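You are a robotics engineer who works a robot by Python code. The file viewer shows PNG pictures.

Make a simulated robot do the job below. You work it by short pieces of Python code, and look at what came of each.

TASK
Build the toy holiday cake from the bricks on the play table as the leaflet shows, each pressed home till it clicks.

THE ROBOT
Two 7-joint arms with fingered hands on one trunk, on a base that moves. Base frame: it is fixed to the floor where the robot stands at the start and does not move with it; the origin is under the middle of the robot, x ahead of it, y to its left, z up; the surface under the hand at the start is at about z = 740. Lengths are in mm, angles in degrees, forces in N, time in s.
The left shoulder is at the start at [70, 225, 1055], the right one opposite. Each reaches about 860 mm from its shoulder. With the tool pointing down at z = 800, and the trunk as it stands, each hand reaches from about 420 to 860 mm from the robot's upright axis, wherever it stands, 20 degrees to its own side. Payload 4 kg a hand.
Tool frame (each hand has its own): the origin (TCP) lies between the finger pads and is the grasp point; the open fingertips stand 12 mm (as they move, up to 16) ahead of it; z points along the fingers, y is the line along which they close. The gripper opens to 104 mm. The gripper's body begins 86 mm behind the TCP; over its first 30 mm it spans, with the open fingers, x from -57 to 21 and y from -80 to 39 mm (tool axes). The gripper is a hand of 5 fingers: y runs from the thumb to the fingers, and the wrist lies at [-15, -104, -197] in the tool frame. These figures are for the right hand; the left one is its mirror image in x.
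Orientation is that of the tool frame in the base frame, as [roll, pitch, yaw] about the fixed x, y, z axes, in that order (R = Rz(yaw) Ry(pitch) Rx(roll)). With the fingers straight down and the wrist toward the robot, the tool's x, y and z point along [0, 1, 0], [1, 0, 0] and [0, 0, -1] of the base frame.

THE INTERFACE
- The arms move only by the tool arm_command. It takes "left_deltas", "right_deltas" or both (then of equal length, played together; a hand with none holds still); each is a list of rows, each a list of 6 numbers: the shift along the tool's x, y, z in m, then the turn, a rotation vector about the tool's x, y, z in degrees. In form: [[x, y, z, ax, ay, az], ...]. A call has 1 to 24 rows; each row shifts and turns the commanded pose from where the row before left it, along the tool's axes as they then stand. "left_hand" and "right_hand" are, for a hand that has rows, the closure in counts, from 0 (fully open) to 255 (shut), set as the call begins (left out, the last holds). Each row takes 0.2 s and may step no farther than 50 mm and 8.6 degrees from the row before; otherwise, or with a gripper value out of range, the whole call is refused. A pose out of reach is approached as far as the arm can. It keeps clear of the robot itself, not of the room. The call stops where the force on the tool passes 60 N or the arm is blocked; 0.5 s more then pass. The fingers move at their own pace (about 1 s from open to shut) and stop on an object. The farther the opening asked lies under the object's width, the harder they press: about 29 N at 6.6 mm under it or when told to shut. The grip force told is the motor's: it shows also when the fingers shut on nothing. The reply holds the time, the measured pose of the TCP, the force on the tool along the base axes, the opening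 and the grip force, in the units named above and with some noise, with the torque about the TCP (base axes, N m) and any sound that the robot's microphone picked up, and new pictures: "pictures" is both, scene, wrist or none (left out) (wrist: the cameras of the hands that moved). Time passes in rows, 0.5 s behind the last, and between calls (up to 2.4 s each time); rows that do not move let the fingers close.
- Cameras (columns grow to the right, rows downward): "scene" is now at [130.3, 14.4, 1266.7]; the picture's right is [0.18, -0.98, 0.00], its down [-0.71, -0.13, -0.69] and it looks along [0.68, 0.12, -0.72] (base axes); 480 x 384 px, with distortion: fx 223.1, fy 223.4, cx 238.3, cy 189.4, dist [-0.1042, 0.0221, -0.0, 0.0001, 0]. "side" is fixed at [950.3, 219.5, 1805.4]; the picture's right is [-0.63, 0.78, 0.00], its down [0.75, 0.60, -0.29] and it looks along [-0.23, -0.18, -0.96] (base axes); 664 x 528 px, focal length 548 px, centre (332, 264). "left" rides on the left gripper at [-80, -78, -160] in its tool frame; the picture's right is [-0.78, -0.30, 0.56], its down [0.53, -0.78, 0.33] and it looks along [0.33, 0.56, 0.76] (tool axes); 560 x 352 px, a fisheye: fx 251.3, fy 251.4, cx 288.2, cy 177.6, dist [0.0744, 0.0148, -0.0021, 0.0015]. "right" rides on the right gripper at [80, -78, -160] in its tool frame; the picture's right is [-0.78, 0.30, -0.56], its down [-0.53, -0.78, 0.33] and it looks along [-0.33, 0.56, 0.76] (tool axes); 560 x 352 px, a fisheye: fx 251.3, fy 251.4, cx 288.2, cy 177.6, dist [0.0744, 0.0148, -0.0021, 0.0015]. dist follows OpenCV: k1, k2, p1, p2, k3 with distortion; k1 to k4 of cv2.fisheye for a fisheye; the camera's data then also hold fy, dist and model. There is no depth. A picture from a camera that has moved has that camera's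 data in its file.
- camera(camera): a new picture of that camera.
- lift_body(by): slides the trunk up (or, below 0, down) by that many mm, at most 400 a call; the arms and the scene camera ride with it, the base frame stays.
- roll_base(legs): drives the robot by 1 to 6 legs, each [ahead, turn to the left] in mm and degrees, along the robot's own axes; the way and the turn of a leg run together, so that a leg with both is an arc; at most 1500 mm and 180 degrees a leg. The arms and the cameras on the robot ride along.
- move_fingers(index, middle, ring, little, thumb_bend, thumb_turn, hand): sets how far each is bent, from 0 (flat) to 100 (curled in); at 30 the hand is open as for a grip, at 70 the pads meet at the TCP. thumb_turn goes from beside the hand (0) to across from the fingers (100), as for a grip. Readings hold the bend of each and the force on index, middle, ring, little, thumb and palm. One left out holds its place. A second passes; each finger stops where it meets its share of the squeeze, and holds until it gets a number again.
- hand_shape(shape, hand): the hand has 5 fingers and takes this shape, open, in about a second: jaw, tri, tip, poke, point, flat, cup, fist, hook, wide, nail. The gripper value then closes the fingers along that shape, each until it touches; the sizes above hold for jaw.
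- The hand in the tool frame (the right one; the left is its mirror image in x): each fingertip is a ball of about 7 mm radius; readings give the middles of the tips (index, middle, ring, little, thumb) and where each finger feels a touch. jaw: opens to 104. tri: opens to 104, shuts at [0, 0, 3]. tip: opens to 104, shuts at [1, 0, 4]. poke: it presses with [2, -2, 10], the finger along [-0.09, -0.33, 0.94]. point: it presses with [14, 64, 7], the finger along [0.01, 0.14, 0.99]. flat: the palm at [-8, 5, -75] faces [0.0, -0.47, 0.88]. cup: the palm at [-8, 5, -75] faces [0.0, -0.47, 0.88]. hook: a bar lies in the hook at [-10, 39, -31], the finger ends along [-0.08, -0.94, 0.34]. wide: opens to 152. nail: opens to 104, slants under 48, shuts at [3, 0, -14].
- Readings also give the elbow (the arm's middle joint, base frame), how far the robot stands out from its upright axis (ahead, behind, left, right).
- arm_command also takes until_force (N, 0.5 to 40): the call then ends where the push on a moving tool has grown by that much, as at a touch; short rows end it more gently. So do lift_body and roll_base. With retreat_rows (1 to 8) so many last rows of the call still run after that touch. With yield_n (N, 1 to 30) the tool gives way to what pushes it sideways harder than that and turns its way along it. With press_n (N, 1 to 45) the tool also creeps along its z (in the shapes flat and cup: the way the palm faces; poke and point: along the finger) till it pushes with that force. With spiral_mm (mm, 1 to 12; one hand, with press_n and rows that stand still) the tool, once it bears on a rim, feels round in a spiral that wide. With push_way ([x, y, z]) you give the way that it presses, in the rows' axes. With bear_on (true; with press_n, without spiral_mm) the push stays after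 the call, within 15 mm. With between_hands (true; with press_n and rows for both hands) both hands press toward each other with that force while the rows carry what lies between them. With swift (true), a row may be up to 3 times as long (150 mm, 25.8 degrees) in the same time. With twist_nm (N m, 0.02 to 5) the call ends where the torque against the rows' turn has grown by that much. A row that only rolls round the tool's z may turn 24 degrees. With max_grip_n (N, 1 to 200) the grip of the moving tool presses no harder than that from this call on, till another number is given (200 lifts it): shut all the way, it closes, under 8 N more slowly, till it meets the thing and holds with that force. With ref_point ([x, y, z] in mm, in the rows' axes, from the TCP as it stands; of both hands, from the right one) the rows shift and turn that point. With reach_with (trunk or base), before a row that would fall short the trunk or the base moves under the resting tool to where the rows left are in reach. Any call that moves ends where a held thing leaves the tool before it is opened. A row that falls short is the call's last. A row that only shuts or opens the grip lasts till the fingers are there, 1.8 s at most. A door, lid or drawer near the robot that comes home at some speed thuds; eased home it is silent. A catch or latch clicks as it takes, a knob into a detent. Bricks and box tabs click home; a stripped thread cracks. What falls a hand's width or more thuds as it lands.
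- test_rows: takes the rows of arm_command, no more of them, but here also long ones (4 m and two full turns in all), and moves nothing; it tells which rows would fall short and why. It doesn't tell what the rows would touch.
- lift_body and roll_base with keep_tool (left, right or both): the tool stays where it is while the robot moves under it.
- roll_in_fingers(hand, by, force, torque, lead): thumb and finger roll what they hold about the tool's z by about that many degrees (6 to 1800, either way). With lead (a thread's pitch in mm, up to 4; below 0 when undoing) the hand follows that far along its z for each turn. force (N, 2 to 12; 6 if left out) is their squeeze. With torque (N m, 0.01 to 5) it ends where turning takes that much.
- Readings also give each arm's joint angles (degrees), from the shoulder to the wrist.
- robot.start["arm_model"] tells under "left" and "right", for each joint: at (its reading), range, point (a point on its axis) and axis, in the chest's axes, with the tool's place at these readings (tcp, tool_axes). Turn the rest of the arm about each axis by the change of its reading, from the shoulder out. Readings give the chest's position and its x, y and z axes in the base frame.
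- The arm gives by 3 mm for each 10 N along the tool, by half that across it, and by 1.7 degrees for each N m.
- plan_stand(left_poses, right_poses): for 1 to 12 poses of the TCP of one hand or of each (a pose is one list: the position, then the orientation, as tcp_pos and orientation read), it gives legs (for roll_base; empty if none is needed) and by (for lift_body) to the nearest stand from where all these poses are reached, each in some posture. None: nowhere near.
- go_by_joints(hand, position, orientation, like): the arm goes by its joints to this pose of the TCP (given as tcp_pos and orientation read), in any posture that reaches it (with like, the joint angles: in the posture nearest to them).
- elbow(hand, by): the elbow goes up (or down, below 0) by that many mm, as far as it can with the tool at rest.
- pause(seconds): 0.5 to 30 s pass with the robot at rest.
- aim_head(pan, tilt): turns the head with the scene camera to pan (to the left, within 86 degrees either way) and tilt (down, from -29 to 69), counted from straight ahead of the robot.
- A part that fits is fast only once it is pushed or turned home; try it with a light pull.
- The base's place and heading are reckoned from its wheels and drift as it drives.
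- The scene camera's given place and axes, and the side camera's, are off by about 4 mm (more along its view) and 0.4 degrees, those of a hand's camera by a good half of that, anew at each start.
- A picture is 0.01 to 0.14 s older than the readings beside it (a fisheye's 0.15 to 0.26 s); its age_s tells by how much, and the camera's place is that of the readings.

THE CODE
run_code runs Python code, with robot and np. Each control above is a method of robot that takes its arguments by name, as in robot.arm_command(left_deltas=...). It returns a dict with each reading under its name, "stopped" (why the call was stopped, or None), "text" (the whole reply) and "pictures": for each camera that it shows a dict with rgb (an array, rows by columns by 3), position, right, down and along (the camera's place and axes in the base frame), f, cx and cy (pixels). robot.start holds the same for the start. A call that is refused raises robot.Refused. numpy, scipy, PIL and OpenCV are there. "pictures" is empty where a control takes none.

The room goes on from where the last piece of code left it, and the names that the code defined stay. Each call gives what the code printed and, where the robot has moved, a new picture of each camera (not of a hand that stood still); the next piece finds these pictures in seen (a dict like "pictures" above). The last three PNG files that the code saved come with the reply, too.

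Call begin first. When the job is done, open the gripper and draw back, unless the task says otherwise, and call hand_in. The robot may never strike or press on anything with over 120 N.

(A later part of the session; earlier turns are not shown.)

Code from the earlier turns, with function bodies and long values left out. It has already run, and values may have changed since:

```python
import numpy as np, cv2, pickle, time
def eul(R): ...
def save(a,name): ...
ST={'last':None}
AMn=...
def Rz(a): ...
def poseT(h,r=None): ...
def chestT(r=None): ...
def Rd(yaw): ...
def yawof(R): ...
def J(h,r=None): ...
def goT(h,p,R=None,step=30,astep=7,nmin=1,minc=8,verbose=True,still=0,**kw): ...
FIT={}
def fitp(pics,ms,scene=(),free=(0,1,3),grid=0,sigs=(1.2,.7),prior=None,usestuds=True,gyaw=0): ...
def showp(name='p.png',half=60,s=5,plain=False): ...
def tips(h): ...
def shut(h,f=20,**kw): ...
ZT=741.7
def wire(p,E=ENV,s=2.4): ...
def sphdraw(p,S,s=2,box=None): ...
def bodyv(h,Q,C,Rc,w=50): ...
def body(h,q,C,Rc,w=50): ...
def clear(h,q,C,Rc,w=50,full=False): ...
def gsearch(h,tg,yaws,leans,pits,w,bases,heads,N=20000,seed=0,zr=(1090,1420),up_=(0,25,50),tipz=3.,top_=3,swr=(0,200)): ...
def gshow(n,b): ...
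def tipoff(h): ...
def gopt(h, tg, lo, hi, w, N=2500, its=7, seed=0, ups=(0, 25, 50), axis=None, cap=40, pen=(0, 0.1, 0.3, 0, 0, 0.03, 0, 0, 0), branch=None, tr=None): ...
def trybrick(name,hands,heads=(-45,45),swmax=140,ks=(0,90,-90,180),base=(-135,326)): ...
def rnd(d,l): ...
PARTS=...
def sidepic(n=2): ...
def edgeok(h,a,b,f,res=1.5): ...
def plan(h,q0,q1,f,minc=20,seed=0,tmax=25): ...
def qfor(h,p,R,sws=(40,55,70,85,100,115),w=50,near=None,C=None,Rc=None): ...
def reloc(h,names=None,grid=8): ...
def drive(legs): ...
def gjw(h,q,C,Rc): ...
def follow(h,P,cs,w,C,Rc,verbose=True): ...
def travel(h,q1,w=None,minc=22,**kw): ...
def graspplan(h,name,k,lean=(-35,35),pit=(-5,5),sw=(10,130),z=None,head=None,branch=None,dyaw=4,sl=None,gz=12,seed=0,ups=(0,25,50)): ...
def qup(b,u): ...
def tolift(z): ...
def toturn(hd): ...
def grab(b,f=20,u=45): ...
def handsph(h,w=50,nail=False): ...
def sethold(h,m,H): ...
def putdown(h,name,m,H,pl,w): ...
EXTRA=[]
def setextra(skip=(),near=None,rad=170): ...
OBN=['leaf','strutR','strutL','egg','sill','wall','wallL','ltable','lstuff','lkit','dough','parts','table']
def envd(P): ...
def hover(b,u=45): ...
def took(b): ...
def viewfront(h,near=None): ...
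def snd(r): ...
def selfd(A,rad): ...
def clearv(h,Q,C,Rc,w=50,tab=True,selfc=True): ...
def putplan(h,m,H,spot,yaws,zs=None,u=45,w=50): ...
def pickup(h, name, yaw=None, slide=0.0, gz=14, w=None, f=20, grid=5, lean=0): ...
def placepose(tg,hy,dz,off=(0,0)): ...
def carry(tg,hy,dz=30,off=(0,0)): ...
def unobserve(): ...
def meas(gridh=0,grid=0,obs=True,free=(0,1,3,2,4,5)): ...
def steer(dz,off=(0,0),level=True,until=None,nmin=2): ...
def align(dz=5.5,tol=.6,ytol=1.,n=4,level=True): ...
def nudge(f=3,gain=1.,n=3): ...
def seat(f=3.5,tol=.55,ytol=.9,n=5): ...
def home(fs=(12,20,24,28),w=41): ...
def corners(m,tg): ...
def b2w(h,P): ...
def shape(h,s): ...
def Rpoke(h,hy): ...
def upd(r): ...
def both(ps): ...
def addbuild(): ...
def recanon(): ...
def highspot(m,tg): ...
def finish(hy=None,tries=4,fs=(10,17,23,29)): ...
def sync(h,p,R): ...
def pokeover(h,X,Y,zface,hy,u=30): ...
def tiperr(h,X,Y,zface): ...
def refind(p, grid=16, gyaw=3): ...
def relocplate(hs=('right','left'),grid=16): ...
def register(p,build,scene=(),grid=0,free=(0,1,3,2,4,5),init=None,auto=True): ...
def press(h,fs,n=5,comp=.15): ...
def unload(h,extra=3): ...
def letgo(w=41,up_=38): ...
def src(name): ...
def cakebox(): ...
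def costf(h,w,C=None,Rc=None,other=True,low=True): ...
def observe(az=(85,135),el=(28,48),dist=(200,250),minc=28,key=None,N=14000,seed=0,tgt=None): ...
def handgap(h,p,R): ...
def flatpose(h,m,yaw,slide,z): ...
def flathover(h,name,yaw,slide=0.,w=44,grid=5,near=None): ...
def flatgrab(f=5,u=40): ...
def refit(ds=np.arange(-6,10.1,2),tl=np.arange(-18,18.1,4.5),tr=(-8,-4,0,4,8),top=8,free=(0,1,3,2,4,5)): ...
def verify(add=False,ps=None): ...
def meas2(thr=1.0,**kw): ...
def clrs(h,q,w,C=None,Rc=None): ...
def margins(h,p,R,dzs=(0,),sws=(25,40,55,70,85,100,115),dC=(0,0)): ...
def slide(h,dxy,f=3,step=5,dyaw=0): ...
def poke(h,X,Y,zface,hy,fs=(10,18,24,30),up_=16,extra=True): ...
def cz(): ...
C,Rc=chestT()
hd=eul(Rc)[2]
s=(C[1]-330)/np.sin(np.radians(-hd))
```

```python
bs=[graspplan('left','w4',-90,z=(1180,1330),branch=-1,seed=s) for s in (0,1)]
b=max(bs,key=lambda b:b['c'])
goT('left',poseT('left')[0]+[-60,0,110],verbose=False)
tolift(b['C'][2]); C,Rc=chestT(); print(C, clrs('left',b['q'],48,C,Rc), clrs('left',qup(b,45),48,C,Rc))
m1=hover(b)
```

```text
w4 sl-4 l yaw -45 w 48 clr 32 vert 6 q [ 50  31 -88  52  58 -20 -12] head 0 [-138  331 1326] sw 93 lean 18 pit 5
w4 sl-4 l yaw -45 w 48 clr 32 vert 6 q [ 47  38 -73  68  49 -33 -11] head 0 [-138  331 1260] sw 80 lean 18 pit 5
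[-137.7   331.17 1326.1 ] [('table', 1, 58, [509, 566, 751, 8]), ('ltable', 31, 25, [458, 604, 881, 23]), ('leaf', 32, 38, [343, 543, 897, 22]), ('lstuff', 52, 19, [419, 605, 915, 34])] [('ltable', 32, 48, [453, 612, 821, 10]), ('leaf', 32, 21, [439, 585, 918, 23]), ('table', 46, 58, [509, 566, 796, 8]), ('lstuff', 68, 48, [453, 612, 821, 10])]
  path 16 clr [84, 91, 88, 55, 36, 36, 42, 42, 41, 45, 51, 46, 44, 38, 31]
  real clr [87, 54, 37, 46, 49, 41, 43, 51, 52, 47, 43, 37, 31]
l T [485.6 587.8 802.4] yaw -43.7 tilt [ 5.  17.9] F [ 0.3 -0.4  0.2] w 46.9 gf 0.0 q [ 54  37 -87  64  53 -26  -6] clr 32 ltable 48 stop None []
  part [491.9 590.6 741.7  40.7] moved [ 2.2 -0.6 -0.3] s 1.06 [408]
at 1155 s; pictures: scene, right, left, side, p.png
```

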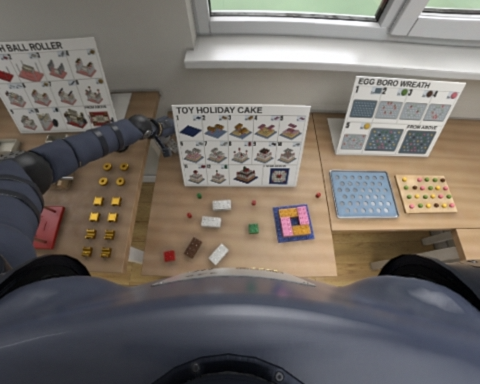

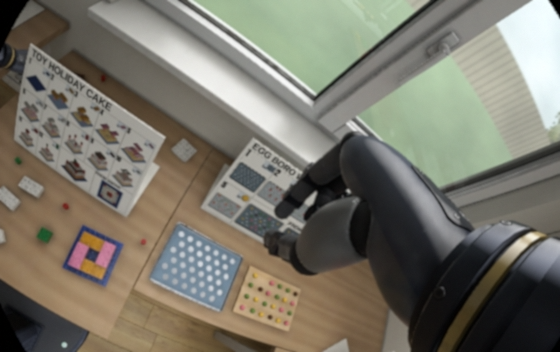

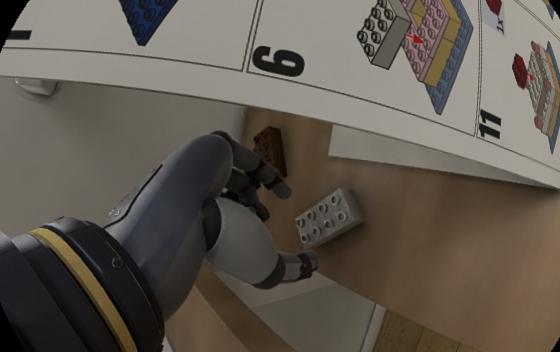

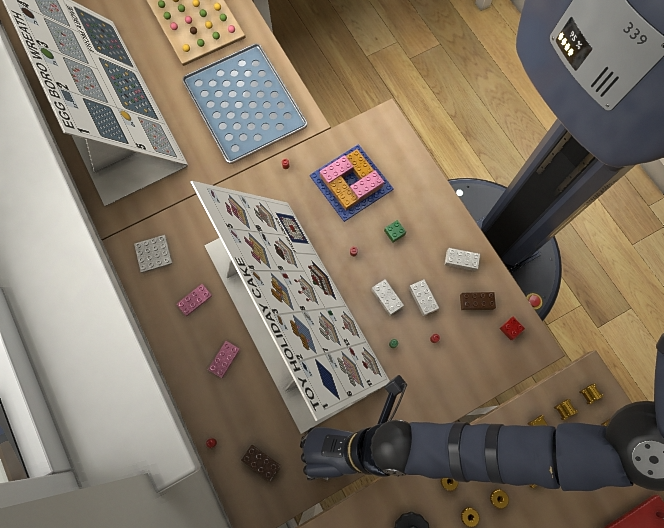

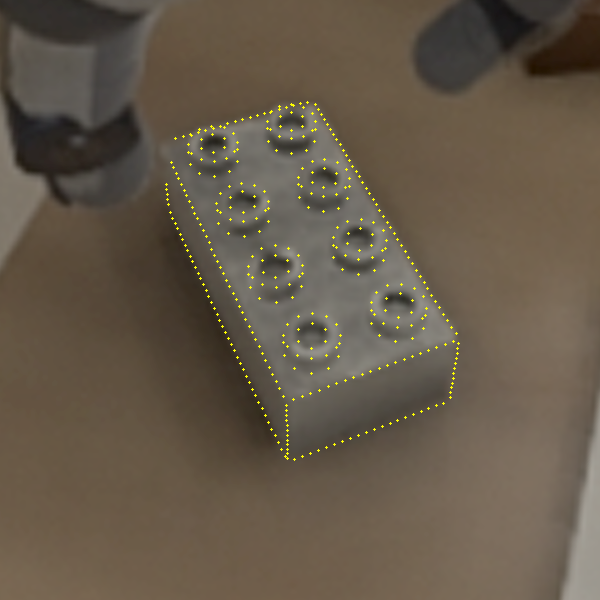

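```python
b['p']=b['p']+[0,0,2]; grab(b)
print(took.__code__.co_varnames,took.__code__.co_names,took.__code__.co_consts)
```

```text
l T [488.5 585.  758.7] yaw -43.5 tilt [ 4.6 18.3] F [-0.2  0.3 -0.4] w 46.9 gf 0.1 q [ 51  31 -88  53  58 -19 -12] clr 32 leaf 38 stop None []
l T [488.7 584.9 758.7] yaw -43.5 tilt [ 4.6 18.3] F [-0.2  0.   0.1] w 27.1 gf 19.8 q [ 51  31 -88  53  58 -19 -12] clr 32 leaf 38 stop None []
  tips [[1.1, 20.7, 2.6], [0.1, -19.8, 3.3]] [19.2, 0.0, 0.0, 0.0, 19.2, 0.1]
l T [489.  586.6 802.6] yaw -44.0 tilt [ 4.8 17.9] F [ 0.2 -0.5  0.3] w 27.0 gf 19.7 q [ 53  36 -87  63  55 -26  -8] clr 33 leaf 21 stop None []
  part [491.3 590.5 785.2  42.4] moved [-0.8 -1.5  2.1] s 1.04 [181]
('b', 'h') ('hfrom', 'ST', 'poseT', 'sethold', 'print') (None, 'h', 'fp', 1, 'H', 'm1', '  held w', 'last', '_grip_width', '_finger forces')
at 1162 s; pictures: scene, left, side, h.png
```

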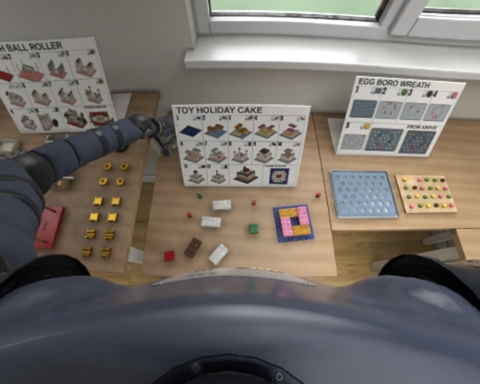

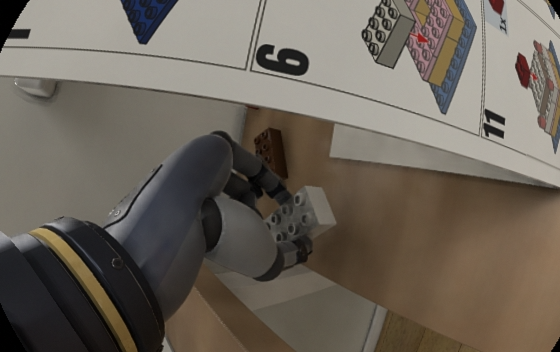

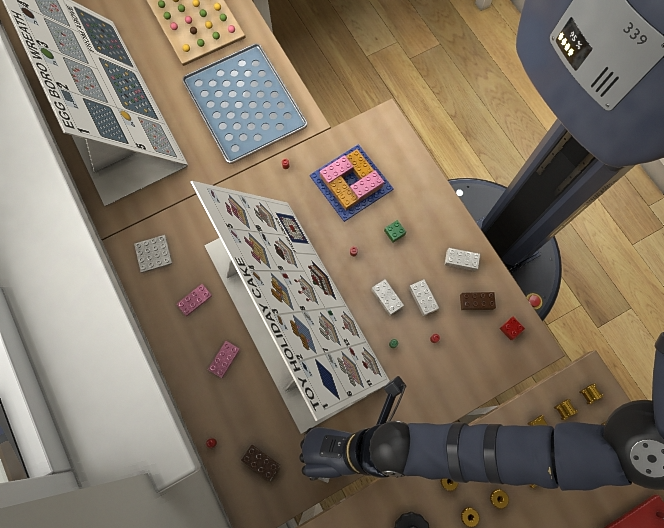

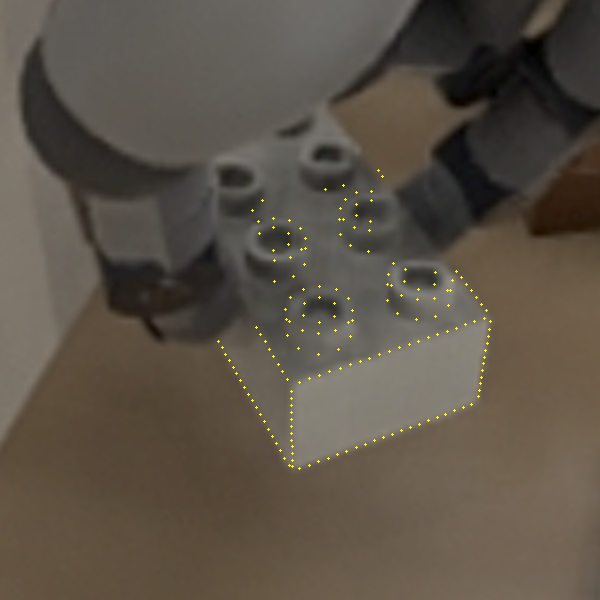

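```python
took(b); m=b['m1']; H=b['H']; del PARTS['w4']
opts={}
for spot in [(76,290),(163,335),(165,535),(275,570)]:
    setextra([],np.r_[spot,0])
    try: opts[spot]=putplan('left',m,H,spot,[40,55,70,85,100,115,130],zs=[1326,1400])
    except Exception as e: print(spot,e)
```

```text
held w 27.0 [19.1, 0.1, 0.0, 0.0, 19.1, 0.1]
(76, 290) no put pose
  put (163, 335) yaw 40 hand yaw -46 z 1400 clr 32 mg 39 [  31.   19. -106.   95.  -13.  -66.   59.]
  put (165, 535) yaw 85 hand yaw -1 z 1326 clr 32 mg 25 [  45.   42. -115.  119.   -2.  -89.   97.]
  put (275, 570) yaw 100 hand yaw 14 z 1326 clr 22 mg 31 [ 44.  42. -96. 104.  11. -84.  90.]
at 1162 s; pictures: none, as the robot has not moved
```

```python
spot=(162,545); setextra([],np.r_[spot,0]); pl=putplan('left',m,H,spot,[70,78,85],zs=[chestT()[0][2]])
putdown('left','w4',m,H,pl,44)
```

```text
put (162, 545) yaw 78 hand yaw -8 z 1326 clr 32 mg 24 [ 21.  49. -88. 120. -13. -81.  75.]
  path 22 clr [26, 34, 41, 40, 40, 34, 34, 42, 44, 60, 48, 39, 40, 44, 44, 44, 43, 44, 51, 45, 24]
  real clr [34, 48, 42, 39, 44, 34, 45, 44, 60, 60, 49, 41, 46, 43, 45, 43, 43, 51, 52, 45, 23]
l T [161.  540.3 804.2] yaw -8.3 tilt [ 4.8 18.3] F [ 1.  -0.1  0. ] w 26.9 gf 20.3 q [ 22  49 -89 120 -13 -81  75] clr 75 ltable 66 stop None []
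l T [163.  539.9 757. ] yaw -8.3 tilt [ 4.9 18.3] F [-0.2  0.9  1.3] w 27.0 gf 20.5 q [ 20  46 -89 111 -16 -76  78] clr 46 parts 56 stop stopped in row 9 (left hand): the force on the tool changed by as much as was asked; the commanded pose now lies on the row's line, as far along as the tool got []
l T [162.2 539.9 801.5] yaw -8.3 tilt [ 4.9 18.3] F [ 0.3 -0.8 -0.3] w 44.9 gf 0.1 q [ 21  49 -87 120 -13 -81  74] clr 78 lkit 6 stop None []
  part [162.8 545.7 741.7  78.6] moved [0.2 1.  0.5] s 1.26 [390]
at 1188 s; pictures: scene, left, side, p.png
```

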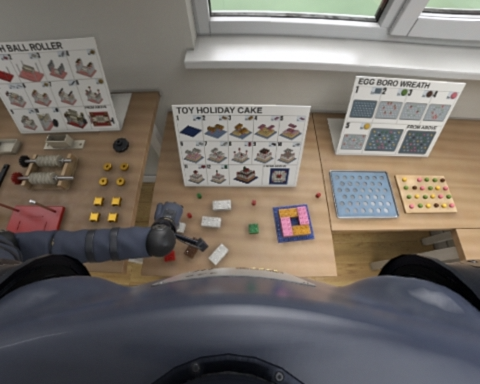

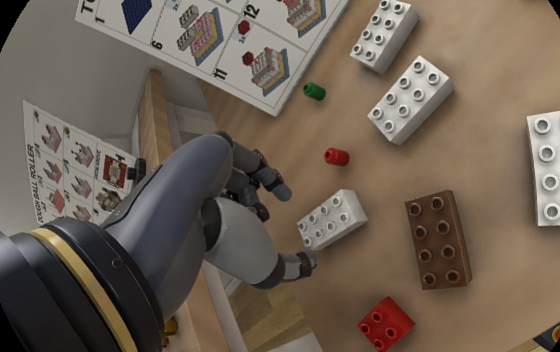

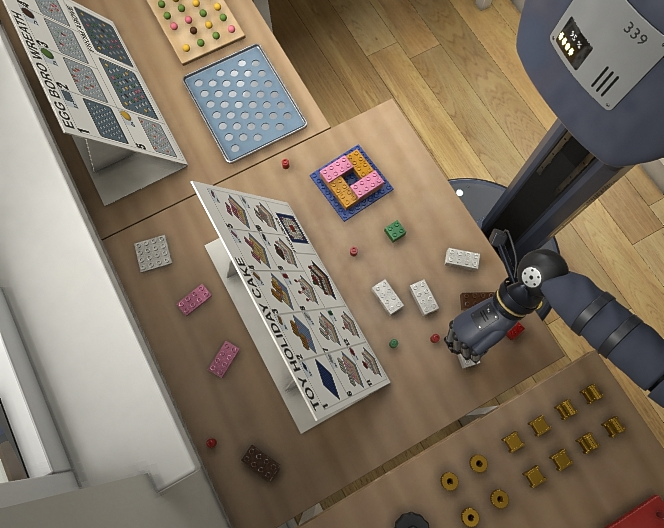

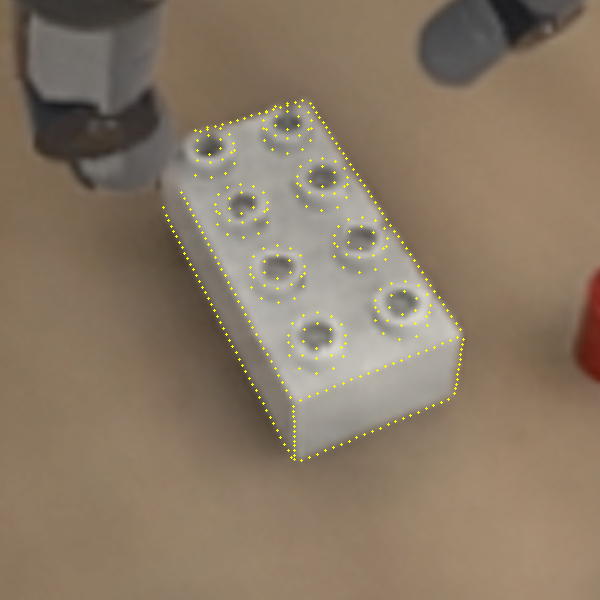

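```python
setextra(['br1'],PARTS['br1']['x'])
B={}
for k in (0,90,-90):
    for hd in ((0,0),(-20,5)):
        try: B[k,hd]=graspplan('left','br1',k,z=(1090,1330),head=hd,branch=-1,gz=13)
        except Exception as e: print(k,e)
```

```text
br1 sl0 l yaw -67 w 78 clr 32 vert -1 q [ 71  18 -61  25  99 -63 -76] head 0 [-137  331 1090] sw 64 lean 7 pit -2
br1 sl-1 l yaw -67 w 78 clr 34 vert -2 q [ 61  27 -36  30  79 -70 -73] head -10 [-137  331 1132] sw 46 lean 1 pit 0
br1 sl-14 l yaw 23 w 48 clr 31 vert 16 q [ 65  28 -89  50  66 -26  66] head 0 [-137  331 1175] sw 91 lean -30 pit 5
br1 sl-14 l yaw 23 w 48 clr 31 vert 16 q [  69   27 -102   47   74  -20   68] head -0 [-137  331 1189] sw 102 lean -30 pit 5
br1 sl0 l yaw -152 w 48 clr -99 vert -20 q [-104 -180  -31    7   47  104   23] head 0 [-137  331 1184] sw 30 lean 0 pit 0
br1 sl0 l yaw -156 w 48 clr -99 vert -18 q [-105 -178 -132    7  146  114   23] head 1 [-137  331 1130] sw 130 lean 0 pit 0
at 1188 s; pictures: none, as the robot has not moved
```

```python
def lows(b,n=5):
    A=body(b['h'],b['q'],b['C'],Rz(b['head']),b['w']); z=A[:,2]-A[:,3]-ZT; o=np.argsort(z)[:n]
    print('   lowest',[(int(i),round(z[i])) for i in o]); print('  ',clrs(b['h'],b['q'],b['w'],b['C'],Rz(b['head'])))
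for ln in (-30,-22,-15):
    b=graspplan('left','br1',90,z=(1120,1330),lean=(ln,0),pit=(-3,3),branch=-1,gz=13); lows(b); B[ln]=b
```

```text
br1 sl-7 l yaw 23 w 48 clr 27 vert 21 q [ 41  10 -16  47  27 -43  32] head 0 [-137  331 1201] sw 20 lean -29 pit 3
   lowest [(58, 4), (50, 7), (57, 11), (49, 15), (56, 16)]
   [('table', 4, 58, [629, 544, 754, 8]), ('ltable', 28, 28, [582, 610, 813, 17]), ('leaf', 30, 15, [434, 600, 932, 39]), ('wall', 40, 54, [640, 567, 790, 10])]
br1 sl6 l yaw 23 w 48 clr 22 vert 21 q [ 56  21 -72  39  51 -29  58] head 0 [-137  331 1237] sw 75 lean -22 pit 3
   lowest [(58, 4), (50, 8), (57, 11), (49, 16), (56, 16)]
   [('table', 4, 58, [624, 556, 754, 8]), ('ltable', 22, 28, [579, 615, 822, 17]), ('leaf', 28, 15, [441, 598, 953, 39]), ('wall', 44, 54, [636, 575, 792, 10])]
br1 sl14 l yaw 23 w 48 clr 9 vert 9 q [  68   14 -122   31   82  -20   68] head 0 [-137  331 1259] sw 122 lean -15 pit 3
   lowest [(58, 4), (50, 8), (57, 11), (56, 17), (49, 17)]
   [('table', 3, 58, [620, 564, 753, 8]), ('leaf', 12, 15, [450, 583, 969, 39]), ('ltable', 22, 28, [579, 615, 830, 17]), ('wall', 45, 54, [635, 578, 793, 10])]
at 1188 s; pictures: none, as the robot has not moved
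```

```python
b=graspplan('left','br1',90,z=(1150,1260),lean=(-32,0),pit=(-3,4),sw=(55,100),branch=-1,gz=14); lows(b)
viewfront('left'); 
p=poseT('left')[0]; goT('left',[p[0]-60,p[1]+40,1130],verbose=False); tolift(b['C'][2]); C,Rc=chestT(); print(C)
setextra(['br1'],PARTS['br1']['x']); m1=hover(b)
```

```text
br1 sl-12 l yaw 23 w 48 clr 30 vert 18 q [ 52  25 -58  49  50 -35  54] head 0 [-137  331 1182] sw 63 lean -30 pit 4
   lowest [(58, 5), (50, 9), (57, 11), (56, 16), (49, 17)]
   [('table', 4, 58, [631, 539, 754, 8]), ('ltable', 31, 28, [584, 607, 812, 17]), ('wallL', 38, 54, [642, 563, 790, 10]), ('wall', 38, 54, [642, 563, 790, 10])]
  path 7 clr [25, 49, 54, 60, 64, 70]
  real clr [47, 50, 56, 65, 65, 75]
l T [239.3 259.7 930.9] yaw -15.0 tilt [0.1 0. ] F [ 0.1 -0.5 -0.8] w 44.9 gf 0.0 q [ 36  12 -80 113   4 -93  69] clr 120 leaf 56 stop None []
[-138.41  331.31 1181.4 ]
  path 18 clr [32, 73, 114, 85, 56, 43, 43, 50, 58, 53, 37, 37, 40, 41, 42, 34, 28]
  real clr [73, 84, 56, 45, 55, 57, 58, 52, 37, 39, 43, 42, 44, 33, 30]
l T [600.6 529.6 802.1] yaw 21.1 tilt [  4.3 -29.9] F [-1.6  0.1 -0.3] w 47.8 gf 0.0 q [ 53  28 -55  57  48 -42  56] clr 30 ltable 28 stop None []
  part [597.7 536.8 741.7 -62.2] moved [ 1.9 -2.6  0.5] s 0.94 [163]
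at 1215 s; pictures: scene, right, left, side, p.png
```

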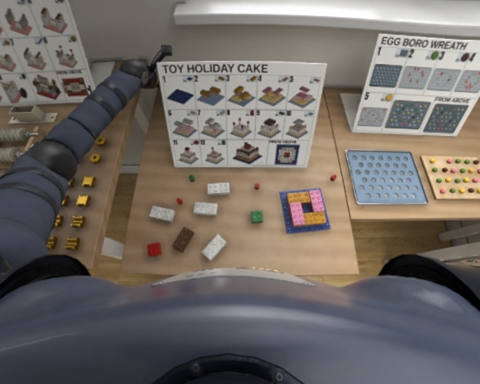

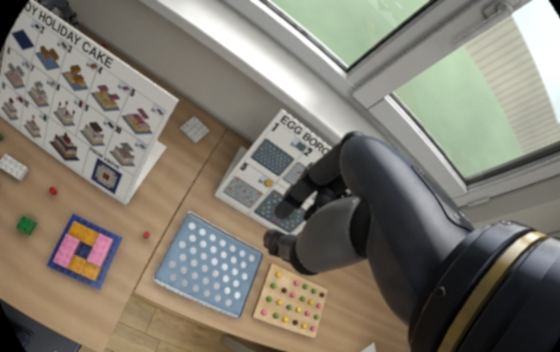

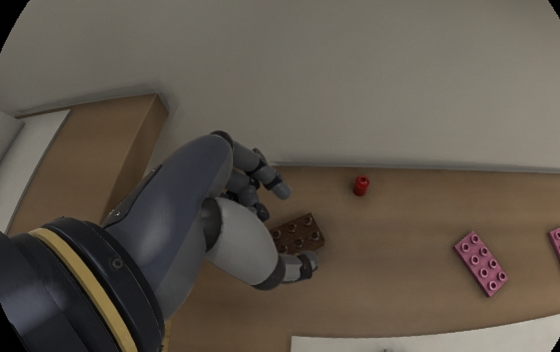

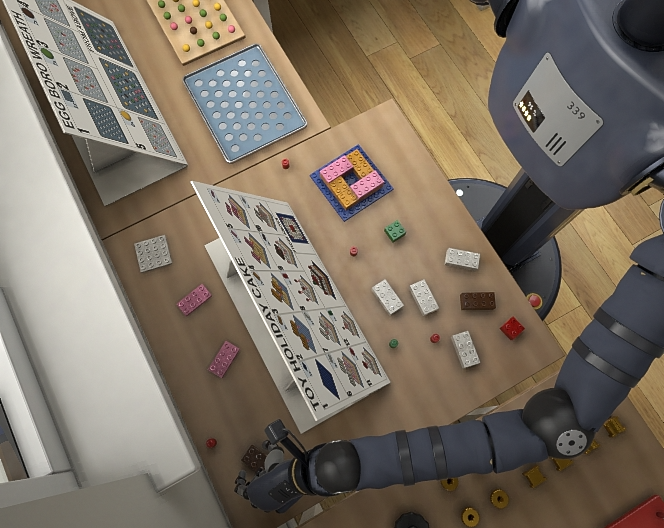

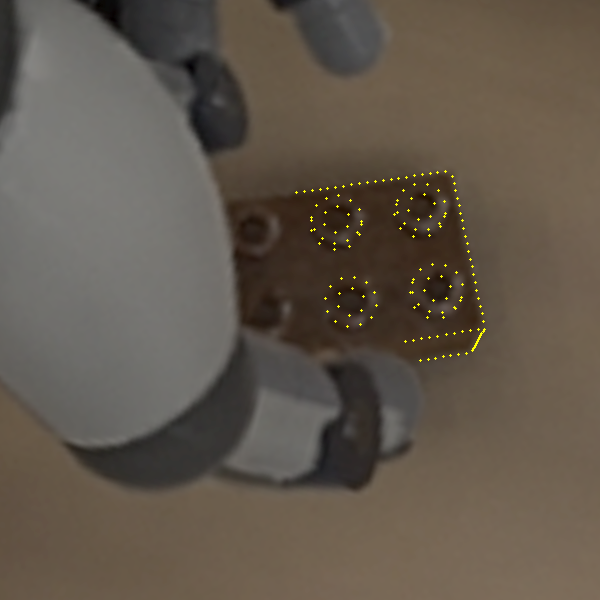

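```python
pic=ST['fp'][0]
for k in ('red1','pk2'):
    m_=PARTS[k]; m2=fitp([pic],m_,free=(0,1) if m_['round'] else (0,1,3),grid=6); print(k,np.round(m_['x'][:4],1),np.round(m2['x'][:4],1),FIT['s']); PARTS[k]=m2
EXTRA.clear(); setextra([],PARTS['br1']['x'],50); A=body('left',b['q'],b['C'],Rz(b['head']),48); D=envd(A[:,:3])[:,-2]-A[:,3]; print([(int(i),round(D[i])) for i in np.argsort(D)[:8]])
setextra(['br1'],PARTS['br1']['x']); grab(b)
```

```text
red1 [656.  469.  741.7   0. ] [661.5 463.5 741.7   0. ] 1.06
pk2 [575.6 339.1 741.7  31.9] [577.2 335.7 741.7  31.7] 1.4
[(58, 28), (50, 32), (49, 43), (57, 47), (48, 57), (36, 61), (33, 61), (35, 62)]
l T [601.8 530.8 757.1] yaw 21.8 tilt [  4.3 -29.8] F [-0.7  0.7  0.1] w 47.8 gf 0.1 q [ 52  24 -55  49  49 -36  53] clr 30 ltable 28 stop None []
l T [601.8 530.6 757.3] yaw 21.8 tilt [  4.3 -29.8] F [-0.1  0.   0.1] w 25.9 gf 19.9 q [ 52  24 -55  49  49 -36  53] clr 31 ltable 28 stop None []
  tips [[0.9, 20.3, 4.1], [0.2, -19.9, 2.3]] [18.7, 0.0, 0.0, 0.0, 18.7, 0.0]
l T [604.1 529.2 803.8] yaw 21.8 tilt [  3.6 -30. ] F [-0.2 -0.5  0.3] w 26.6 gf 19.5 q [ 53  27 -53  57  46 -42  57] clr 30 ltable 28 stop None []
  part [598.4 535.8 787.7 -65.6] moved [-1.8  0.3 -3.3] s 1.09 [144]
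at 1221 s; pictures: scene, left, side, h.png
```

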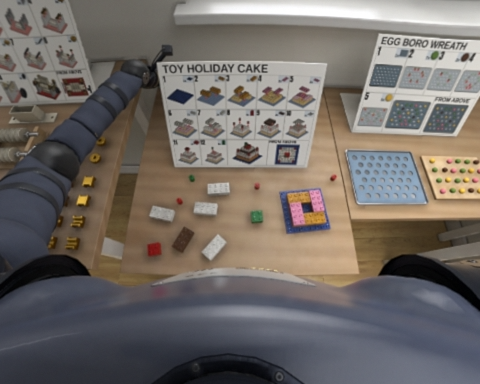

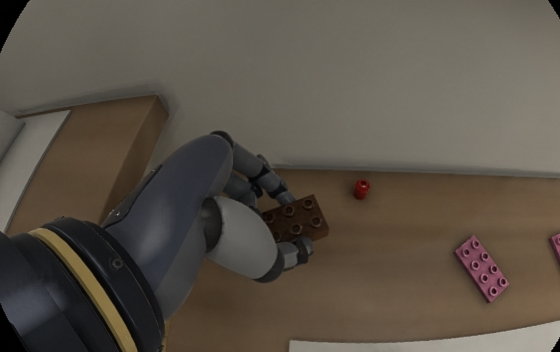

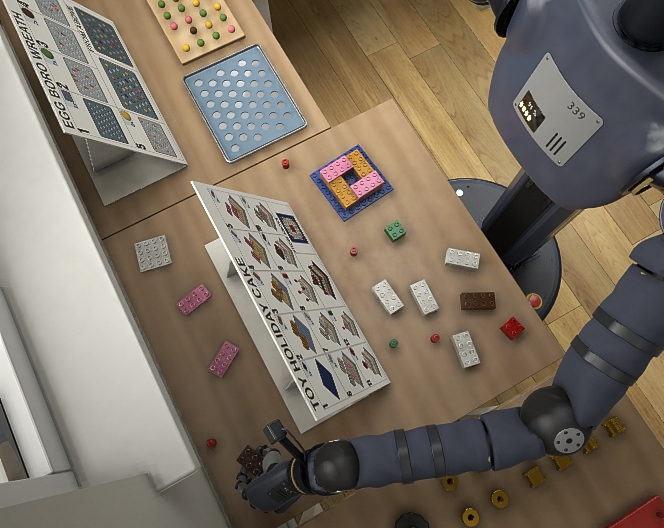

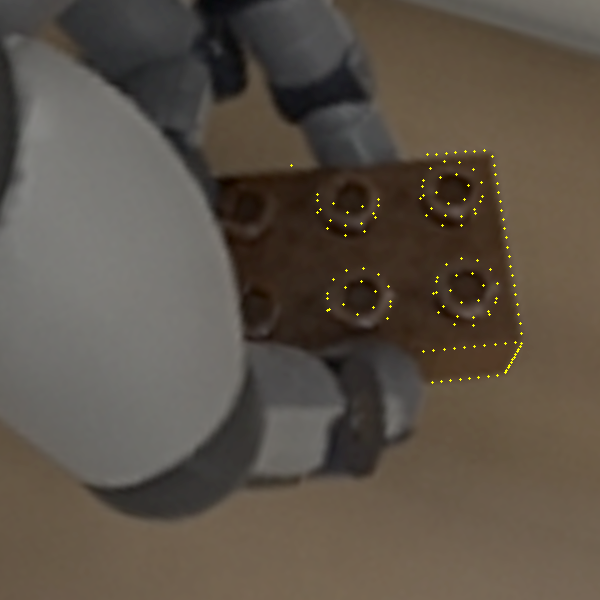

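```python
took(b); m=b['m1']; H=b['H']; del PARTS['br1']
opts={}
for spot in [(76,290),(160,336),(70,210)]:
    setextra([],np.r_[spot,0])
    try: opts[spot]=putplan('left',m,H,spot,[-60,-75,-90,-105,-120,-135,-150],zs=[1182,1250,1326,1400])
    except Exception as e: print(spot,e)
```

```text
held w 26.6 [17.6, 0.0, 0.0, 0.0, 17.6, 0.0]
  put (76, 290) yaw -150 hand yaw -63 z 1326 clr 35 mg 29 [  50.   26. -117.  104.   36.  -20.   51.]
  put (160, 336) yaw -120 hand yaw -33 z 1250 clr 35 mg 24 [ 18.  40. -68. 120.  30. -45.  47.]
  put (70, 210) yaw -150 hand yaw -63 z 1326 clr 32 mg 38 [ 33.  17. -97.  96.  43. -35.  31.]
at 1221 s; pictures: none, as the robot has not moved
```

```python
spot=(158,338); setextra([],np.r_[spot,0]); pl=putplan('left',m,H,spot,[-90,-100],zs=[1250,1326,1400])
def outgap(h,w,z=1080):
    s=1 if h=='left' else -1; C,Rc=chestT(); R=poseT(h)[1]; best=None; f=costf(h,w)
    for p in ([250,480,z],[230,560,z],[280,420,z+40],[200,620,z+30]) if h=='left' else ([250,120,z],[230,40,z],[280,180,z+40],[200,0,z+30]):
        for yw in (-50,-30,-10):
            R1=Rz(s*yw-yawof(R))@R
            try: q=qfor(h,p,R1,w=w)
            except RuntimeError: continue
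            sc=min(f(q)[0],70)-.08*np.abs(q-J(h)).sum()+min(np.minimum(q-AMn[h]['rng'][:,0],AMn[h]['rng'][:,1]-q).min(),20)
            if best is None or sc>best[0]: best=(sc,q)
    travel(h,best[1],w)
outgap('left',34); tolift(pl['z']); pl=putplan('left',m,H,spot,[pl['yaw']]); putdown('left','br1',m,H,pl,44)
```

```text
put (158, 338) yaw -100 hand yaw -13 z 1326 clr 36 mg 34 [  4.  34. -64. 110.   0. -39.  73.]
  path 11 clr [27, 41, 52, 40, 34, 45, 53, 65, 68, 72]
   step 9 [] F 0.8 [ 11.   7. -16.  -0.   8.  10.  -2.] dz chest -3
   step 10 [] F 0.9 [ 11.   7. -16.   0.   7.  11.  -3.] dz chest 1
  real clr [40, 51, 53, 39, 47, 53, 66, 78, 105, 113]
l T [ 279.8  418.7 1120.3] yaw -50.0 tilt [  3.6 -29.7] F [-0.1 -0.7  0.5] w 26.2 gf 20.0 q [ 79  50 -56 113 110 -76  24] clr 113 lkit 6 stop None []
  put (158, 338) yaw -100 hand yaw -13 z 1324 clr 36 mg 34 [  3.  35. -64. 110.   0. -40.  72.]
  path 12 clr [209, 178, 131, 94, 74, 61, 56, 56, 59, 58, 28]
  real clr [93, 73, 61, 56, 59, 70, 57, 27]
l T [158.6 327.8 802.5] yaw -12.6 tilt [  4.2 -29.8] F [0.6 0.4 0.4] w 26.1 gf 20.2 q [  4  34 -64 110   0 -40  72] clr 80 lkit 6 stop None []
l T [160.1 331.5 758.6] yaw -12.6 tilt [  4.2 -29.8] F [0.  0.4 1.2] w 25.7 gf 19.9 q [  3  32 -65 101  -2 -32  73] clr 39 parts 34 stop stopped in row 7 (left hand): the force on the tool changed by as much as was asked; the commanded pose now lies on the row's line, as far along as the tool got []
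l T [160.4 330.3 802.5] yaw -12.6 tilt [  4.2 -29.8] F [-0.2 -0.2 -0.4] w 45.8 gf 0.0 q [  4  35 -64 110   1 -40  72] clr 79 lkit 6 stop None []
  part [158.8 338.4 741.7 -98.8] moved [-0.2 -1.7  1.2] s 0.99 [143]
at 1247 s; pictures: scene, right, left, side, p.png
```

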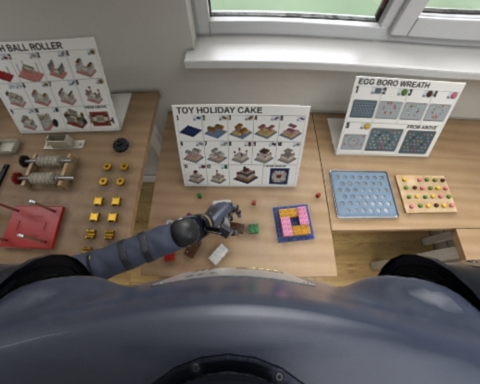

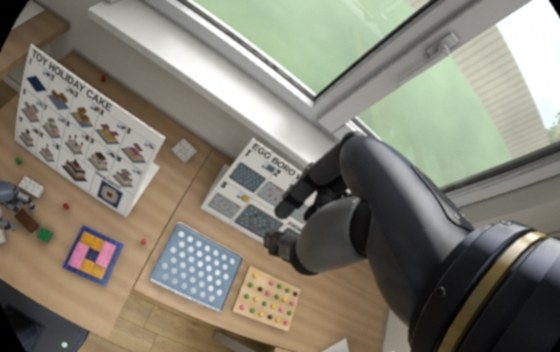

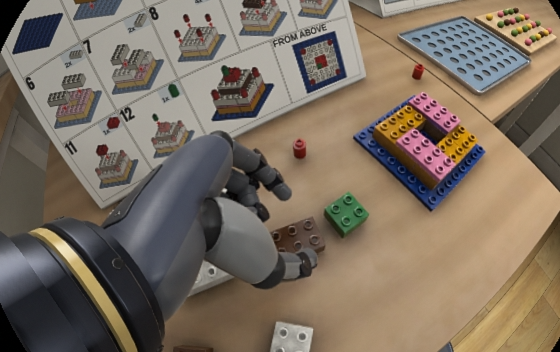

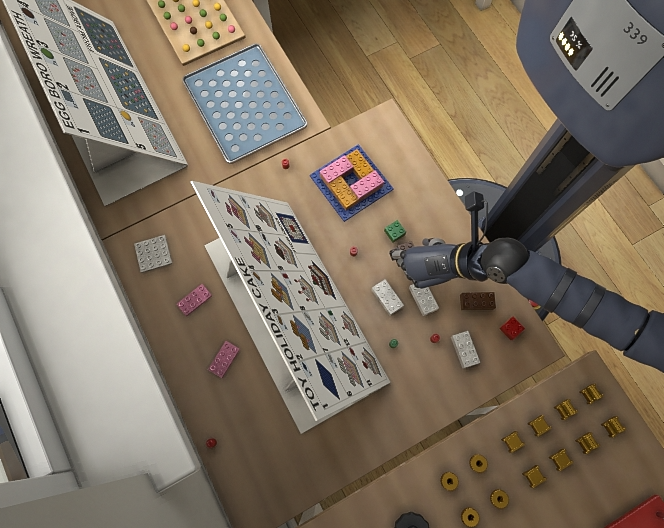

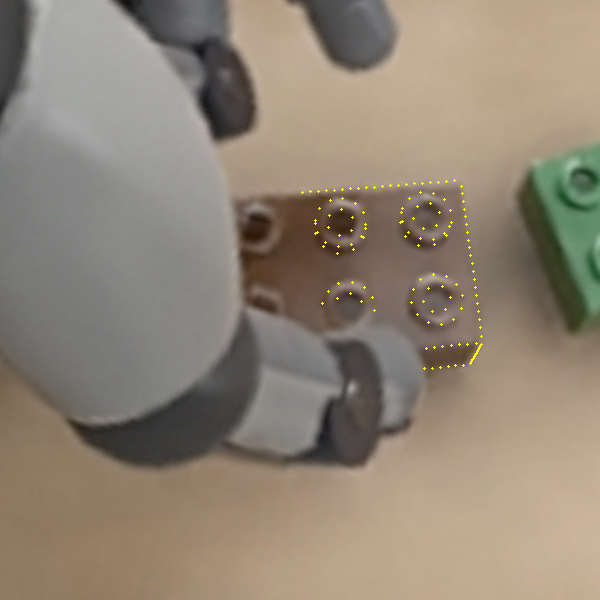

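```python
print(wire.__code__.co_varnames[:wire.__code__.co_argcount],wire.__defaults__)
im=wire(pic)
PARTS['red1']['x'][:2]=[660.5,465]
setextra(['red1'],PARTS['red1']['x']); B={}
for k,dy in ((-90,25),(-45,22),(0,22),(40,20)):
    for hd in ((0,0),(-22,10)):
        try:
            B[k,hd]=graspplan('left','red1',k,z=(1090,1330),head=hd,lean=(-45,45),pit=(-12,12),branch=-1,gz=13,dyaw=dy); 
        except Exception as e: print(k,e)
```

```text
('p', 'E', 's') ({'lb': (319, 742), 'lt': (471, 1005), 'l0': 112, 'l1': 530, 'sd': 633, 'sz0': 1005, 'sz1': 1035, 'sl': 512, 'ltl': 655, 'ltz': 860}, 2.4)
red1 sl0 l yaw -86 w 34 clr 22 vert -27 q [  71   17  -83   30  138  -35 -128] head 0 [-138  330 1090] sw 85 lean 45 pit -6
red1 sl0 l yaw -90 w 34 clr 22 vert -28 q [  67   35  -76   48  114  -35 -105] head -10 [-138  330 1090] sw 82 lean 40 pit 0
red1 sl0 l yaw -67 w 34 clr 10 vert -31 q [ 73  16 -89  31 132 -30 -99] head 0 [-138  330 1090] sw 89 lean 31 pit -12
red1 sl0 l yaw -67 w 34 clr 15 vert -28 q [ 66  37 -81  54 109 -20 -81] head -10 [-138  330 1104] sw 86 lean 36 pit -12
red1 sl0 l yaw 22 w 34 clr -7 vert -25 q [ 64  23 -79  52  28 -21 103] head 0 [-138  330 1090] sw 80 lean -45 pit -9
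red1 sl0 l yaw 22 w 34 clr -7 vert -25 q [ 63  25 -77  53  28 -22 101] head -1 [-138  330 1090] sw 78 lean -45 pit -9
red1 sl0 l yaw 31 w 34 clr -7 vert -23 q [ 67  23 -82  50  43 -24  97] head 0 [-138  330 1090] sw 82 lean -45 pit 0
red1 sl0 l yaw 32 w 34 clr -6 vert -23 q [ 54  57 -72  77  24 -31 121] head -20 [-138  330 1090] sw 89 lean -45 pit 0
at 1247 s; pictures: none, as the robot has not moved
```

```python
for k in [(-90,(0,0)),(-90,(-22,10)),(-45,(-22,10))]: lows(B[k])
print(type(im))
try: save(im,'a.png')
except Exception as e: print(e)
t=open('lib16.py').read(); i=t.find('OBN'); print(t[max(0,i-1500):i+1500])
```

```text
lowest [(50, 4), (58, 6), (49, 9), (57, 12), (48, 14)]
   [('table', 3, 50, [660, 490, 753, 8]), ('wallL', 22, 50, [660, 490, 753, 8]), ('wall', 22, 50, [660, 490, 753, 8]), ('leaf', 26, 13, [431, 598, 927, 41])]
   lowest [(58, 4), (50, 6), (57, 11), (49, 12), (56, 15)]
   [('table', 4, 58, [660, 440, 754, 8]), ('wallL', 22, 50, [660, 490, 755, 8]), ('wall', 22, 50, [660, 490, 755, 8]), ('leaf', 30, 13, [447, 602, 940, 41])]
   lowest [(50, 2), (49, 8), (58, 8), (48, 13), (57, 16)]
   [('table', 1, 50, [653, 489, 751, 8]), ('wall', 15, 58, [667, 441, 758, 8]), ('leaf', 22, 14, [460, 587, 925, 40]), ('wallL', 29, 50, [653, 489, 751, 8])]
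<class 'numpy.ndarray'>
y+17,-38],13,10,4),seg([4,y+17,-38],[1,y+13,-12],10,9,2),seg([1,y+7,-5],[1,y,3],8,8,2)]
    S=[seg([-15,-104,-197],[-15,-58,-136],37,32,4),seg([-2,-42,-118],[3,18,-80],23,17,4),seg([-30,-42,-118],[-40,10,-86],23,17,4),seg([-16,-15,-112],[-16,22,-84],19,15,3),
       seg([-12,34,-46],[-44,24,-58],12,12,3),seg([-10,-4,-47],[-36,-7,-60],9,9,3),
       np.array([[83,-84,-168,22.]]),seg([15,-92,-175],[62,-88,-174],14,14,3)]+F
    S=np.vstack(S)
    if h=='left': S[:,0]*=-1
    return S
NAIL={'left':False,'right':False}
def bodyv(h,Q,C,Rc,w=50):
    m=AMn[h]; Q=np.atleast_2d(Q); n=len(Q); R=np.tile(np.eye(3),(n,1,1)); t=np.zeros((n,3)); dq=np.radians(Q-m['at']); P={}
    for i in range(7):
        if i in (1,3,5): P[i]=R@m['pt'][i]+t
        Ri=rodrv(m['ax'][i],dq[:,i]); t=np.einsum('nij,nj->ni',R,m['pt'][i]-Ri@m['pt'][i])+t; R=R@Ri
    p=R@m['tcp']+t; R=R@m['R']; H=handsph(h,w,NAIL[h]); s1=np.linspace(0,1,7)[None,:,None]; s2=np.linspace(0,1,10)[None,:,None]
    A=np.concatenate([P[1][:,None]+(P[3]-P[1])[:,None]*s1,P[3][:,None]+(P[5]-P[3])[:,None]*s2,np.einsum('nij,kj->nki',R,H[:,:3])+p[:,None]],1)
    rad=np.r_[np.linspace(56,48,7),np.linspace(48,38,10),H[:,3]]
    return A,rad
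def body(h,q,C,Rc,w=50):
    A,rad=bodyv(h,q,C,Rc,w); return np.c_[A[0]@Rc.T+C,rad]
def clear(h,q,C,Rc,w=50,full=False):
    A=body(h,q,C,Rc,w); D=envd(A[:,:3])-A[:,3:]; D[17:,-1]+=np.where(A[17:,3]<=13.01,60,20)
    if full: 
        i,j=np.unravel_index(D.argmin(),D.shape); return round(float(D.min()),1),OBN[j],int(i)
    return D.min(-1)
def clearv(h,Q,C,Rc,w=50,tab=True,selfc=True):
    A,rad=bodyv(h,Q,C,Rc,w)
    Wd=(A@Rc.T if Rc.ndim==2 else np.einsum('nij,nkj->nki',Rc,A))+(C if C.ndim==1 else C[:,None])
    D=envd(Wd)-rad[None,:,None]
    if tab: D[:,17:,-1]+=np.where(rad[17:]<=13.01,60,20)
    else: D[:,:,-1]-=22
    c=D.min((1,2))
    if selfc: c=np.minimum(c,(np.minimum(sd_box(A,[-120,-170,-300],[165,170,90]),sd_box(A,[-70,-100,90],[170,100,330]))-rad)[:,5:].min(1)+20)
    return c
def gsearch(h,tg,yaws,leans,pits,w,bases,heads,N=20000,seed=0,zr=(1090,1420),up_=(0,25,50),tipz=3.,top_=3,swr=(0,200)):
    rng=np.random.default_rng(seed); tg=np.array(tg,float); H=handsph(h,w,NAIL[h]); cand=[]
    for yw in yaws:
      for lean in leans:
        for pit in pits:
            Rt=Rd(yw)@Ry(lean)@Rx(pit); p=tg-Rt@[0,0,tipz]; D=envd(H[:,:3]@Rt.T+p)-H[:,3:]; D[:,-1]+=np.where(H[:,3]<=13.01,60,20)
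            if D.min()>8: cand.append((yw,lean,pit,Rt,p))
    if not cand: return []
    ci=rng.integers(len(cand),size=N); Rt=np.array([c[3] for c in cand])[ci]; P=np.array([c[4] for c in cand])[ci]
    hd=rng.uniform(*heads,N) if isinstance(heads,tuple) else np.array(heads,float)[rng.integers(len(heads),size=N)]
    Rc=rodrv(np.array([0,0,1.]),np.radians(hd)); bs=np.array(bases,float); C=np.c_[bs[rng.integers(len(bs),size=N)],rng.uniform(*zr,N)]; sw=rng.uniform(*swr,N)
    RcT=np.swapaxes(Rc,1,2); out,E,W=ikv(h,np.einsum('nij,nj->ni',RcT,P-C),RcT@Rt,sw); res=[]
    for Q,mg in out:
at 1247 s; pictures: a.png
```

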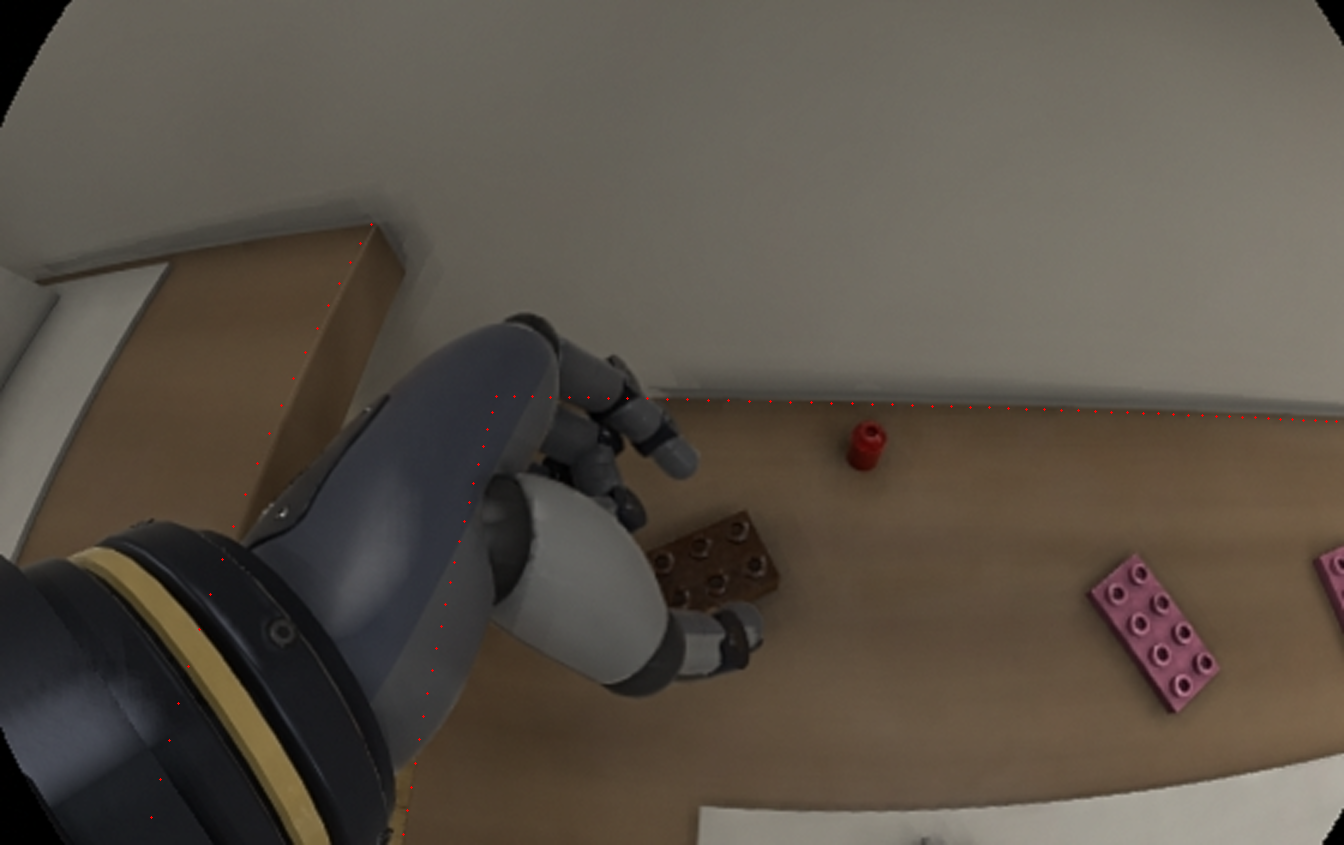

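```python
code='''
def lows(b,n=5):
    A=body(b['h'],b['q'],b['C'],Rz(b['head']),b['w']); z=A[:,2]-A[:,3]-ZT; o=np.argsort(z)[:n]
    print('   lowest',[(int(i),round(z[i])) for i in o]); print('  ',clrs(b['h'],b['q'],b['w'],b['C'],Rz(b['head'])))
def outgap(h,w,z=1080,level=False):
    s=1 if h=='left' else -1; C,Rc=chestT(); R=poseT(h)[1]; best=None; f=costf(h,w)
    if level: R=Rd(0)
    for p in ([250,480,z],[230,560,z],[280,420,z+40],[200,620,z+30]) if h=='left' else ([250,120,z],[230,40,z],[280,180,z+40],[200,0,z+30]):
        for yw in (-50,-30,-10):
            R1=Rz(s*yw-yawof(R))@R
            try: q=qfor(h,p,R1,w=w)
            except RuntimeError: continue
            sc=min(f(q)[0],70)-.08*np.abs(q-J(h)).sum()+min(np.minimum(q-AMn[h]['rng'][:,0],AMn[h]['rng'][:,1]-q).min(),20)
            if best is None or sc>best[0]: best=(sc,q)
    travel(h,best[1],w)
'''
open('lib36.py','w').write(code); exec(code)
EXTRA.clear(); viewfront('left'); goT('left',poseT('left')[0]+[-30,30,60],verbose=False)
toturn(-12.); reloc('left'); reloc('left',grid=2)
setextra(['red1'],PARTS['red1']['x'])
bs=[graspplan('left','red1',-85,z=(1095,1250),lean=(0,45),pit=(-6,6),branch=-1,gz=13,dyaw=15,seed=s) for s in (0,1)]; b=max(bs,key=lambda b:b['c']); lows(b)
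```

```text
path 5 clr [29, 51, 59, 66]
  real clr [52, 59, 66, 73]
l T [240.2 329.9 930. ] yaw -34.9 tilt [0.  0.2] F [ 0.7  0.5 -0.4] w 45.8 gf 0.2 q [ 27  28 -67 123  13 -77  40] clr 107 lkit 6 stop None []
  drive None [] [-137.  332. 1325.] head -12.2
  reloc [-1.6 -0.5  0. ] s 1.36 9 [1531]
  chest [-137.  331. 1325.] head -12.2
  reloc [-0.2 -0.2 -0. ] s 1.34 9 [1532]
  chest [-137.  331. 1325.] head -12.2
red1 sl0 l yaw -90 w 34 clr 22 vert -28 q [  73   39  -93   51  133  -29 -111] head -12 [-137  331 1102] sw 97 lean 40 pit 0
red1 sl0 l yaw -90 w 34 clr 22 vert -28 q [  65   39  -74   51  113  -34 -104] head -12 [-137  331 1101] sw 82 lean 40 pit 0
   lowest [(58, 4), (50, 6), (57, 11), (49, 12), (56, 15)]
   [('table', 4, 58, [660, 440, 754, 8]), ('wallL', 22, 50, [660, 490, 755, 8]), ('wall', 22, 50, [660, 490, 755, 8]), ('leaf', 32, 13, [452, 604, 953, 41])]
at 1254 s; pictures: scene, right, left, side
```

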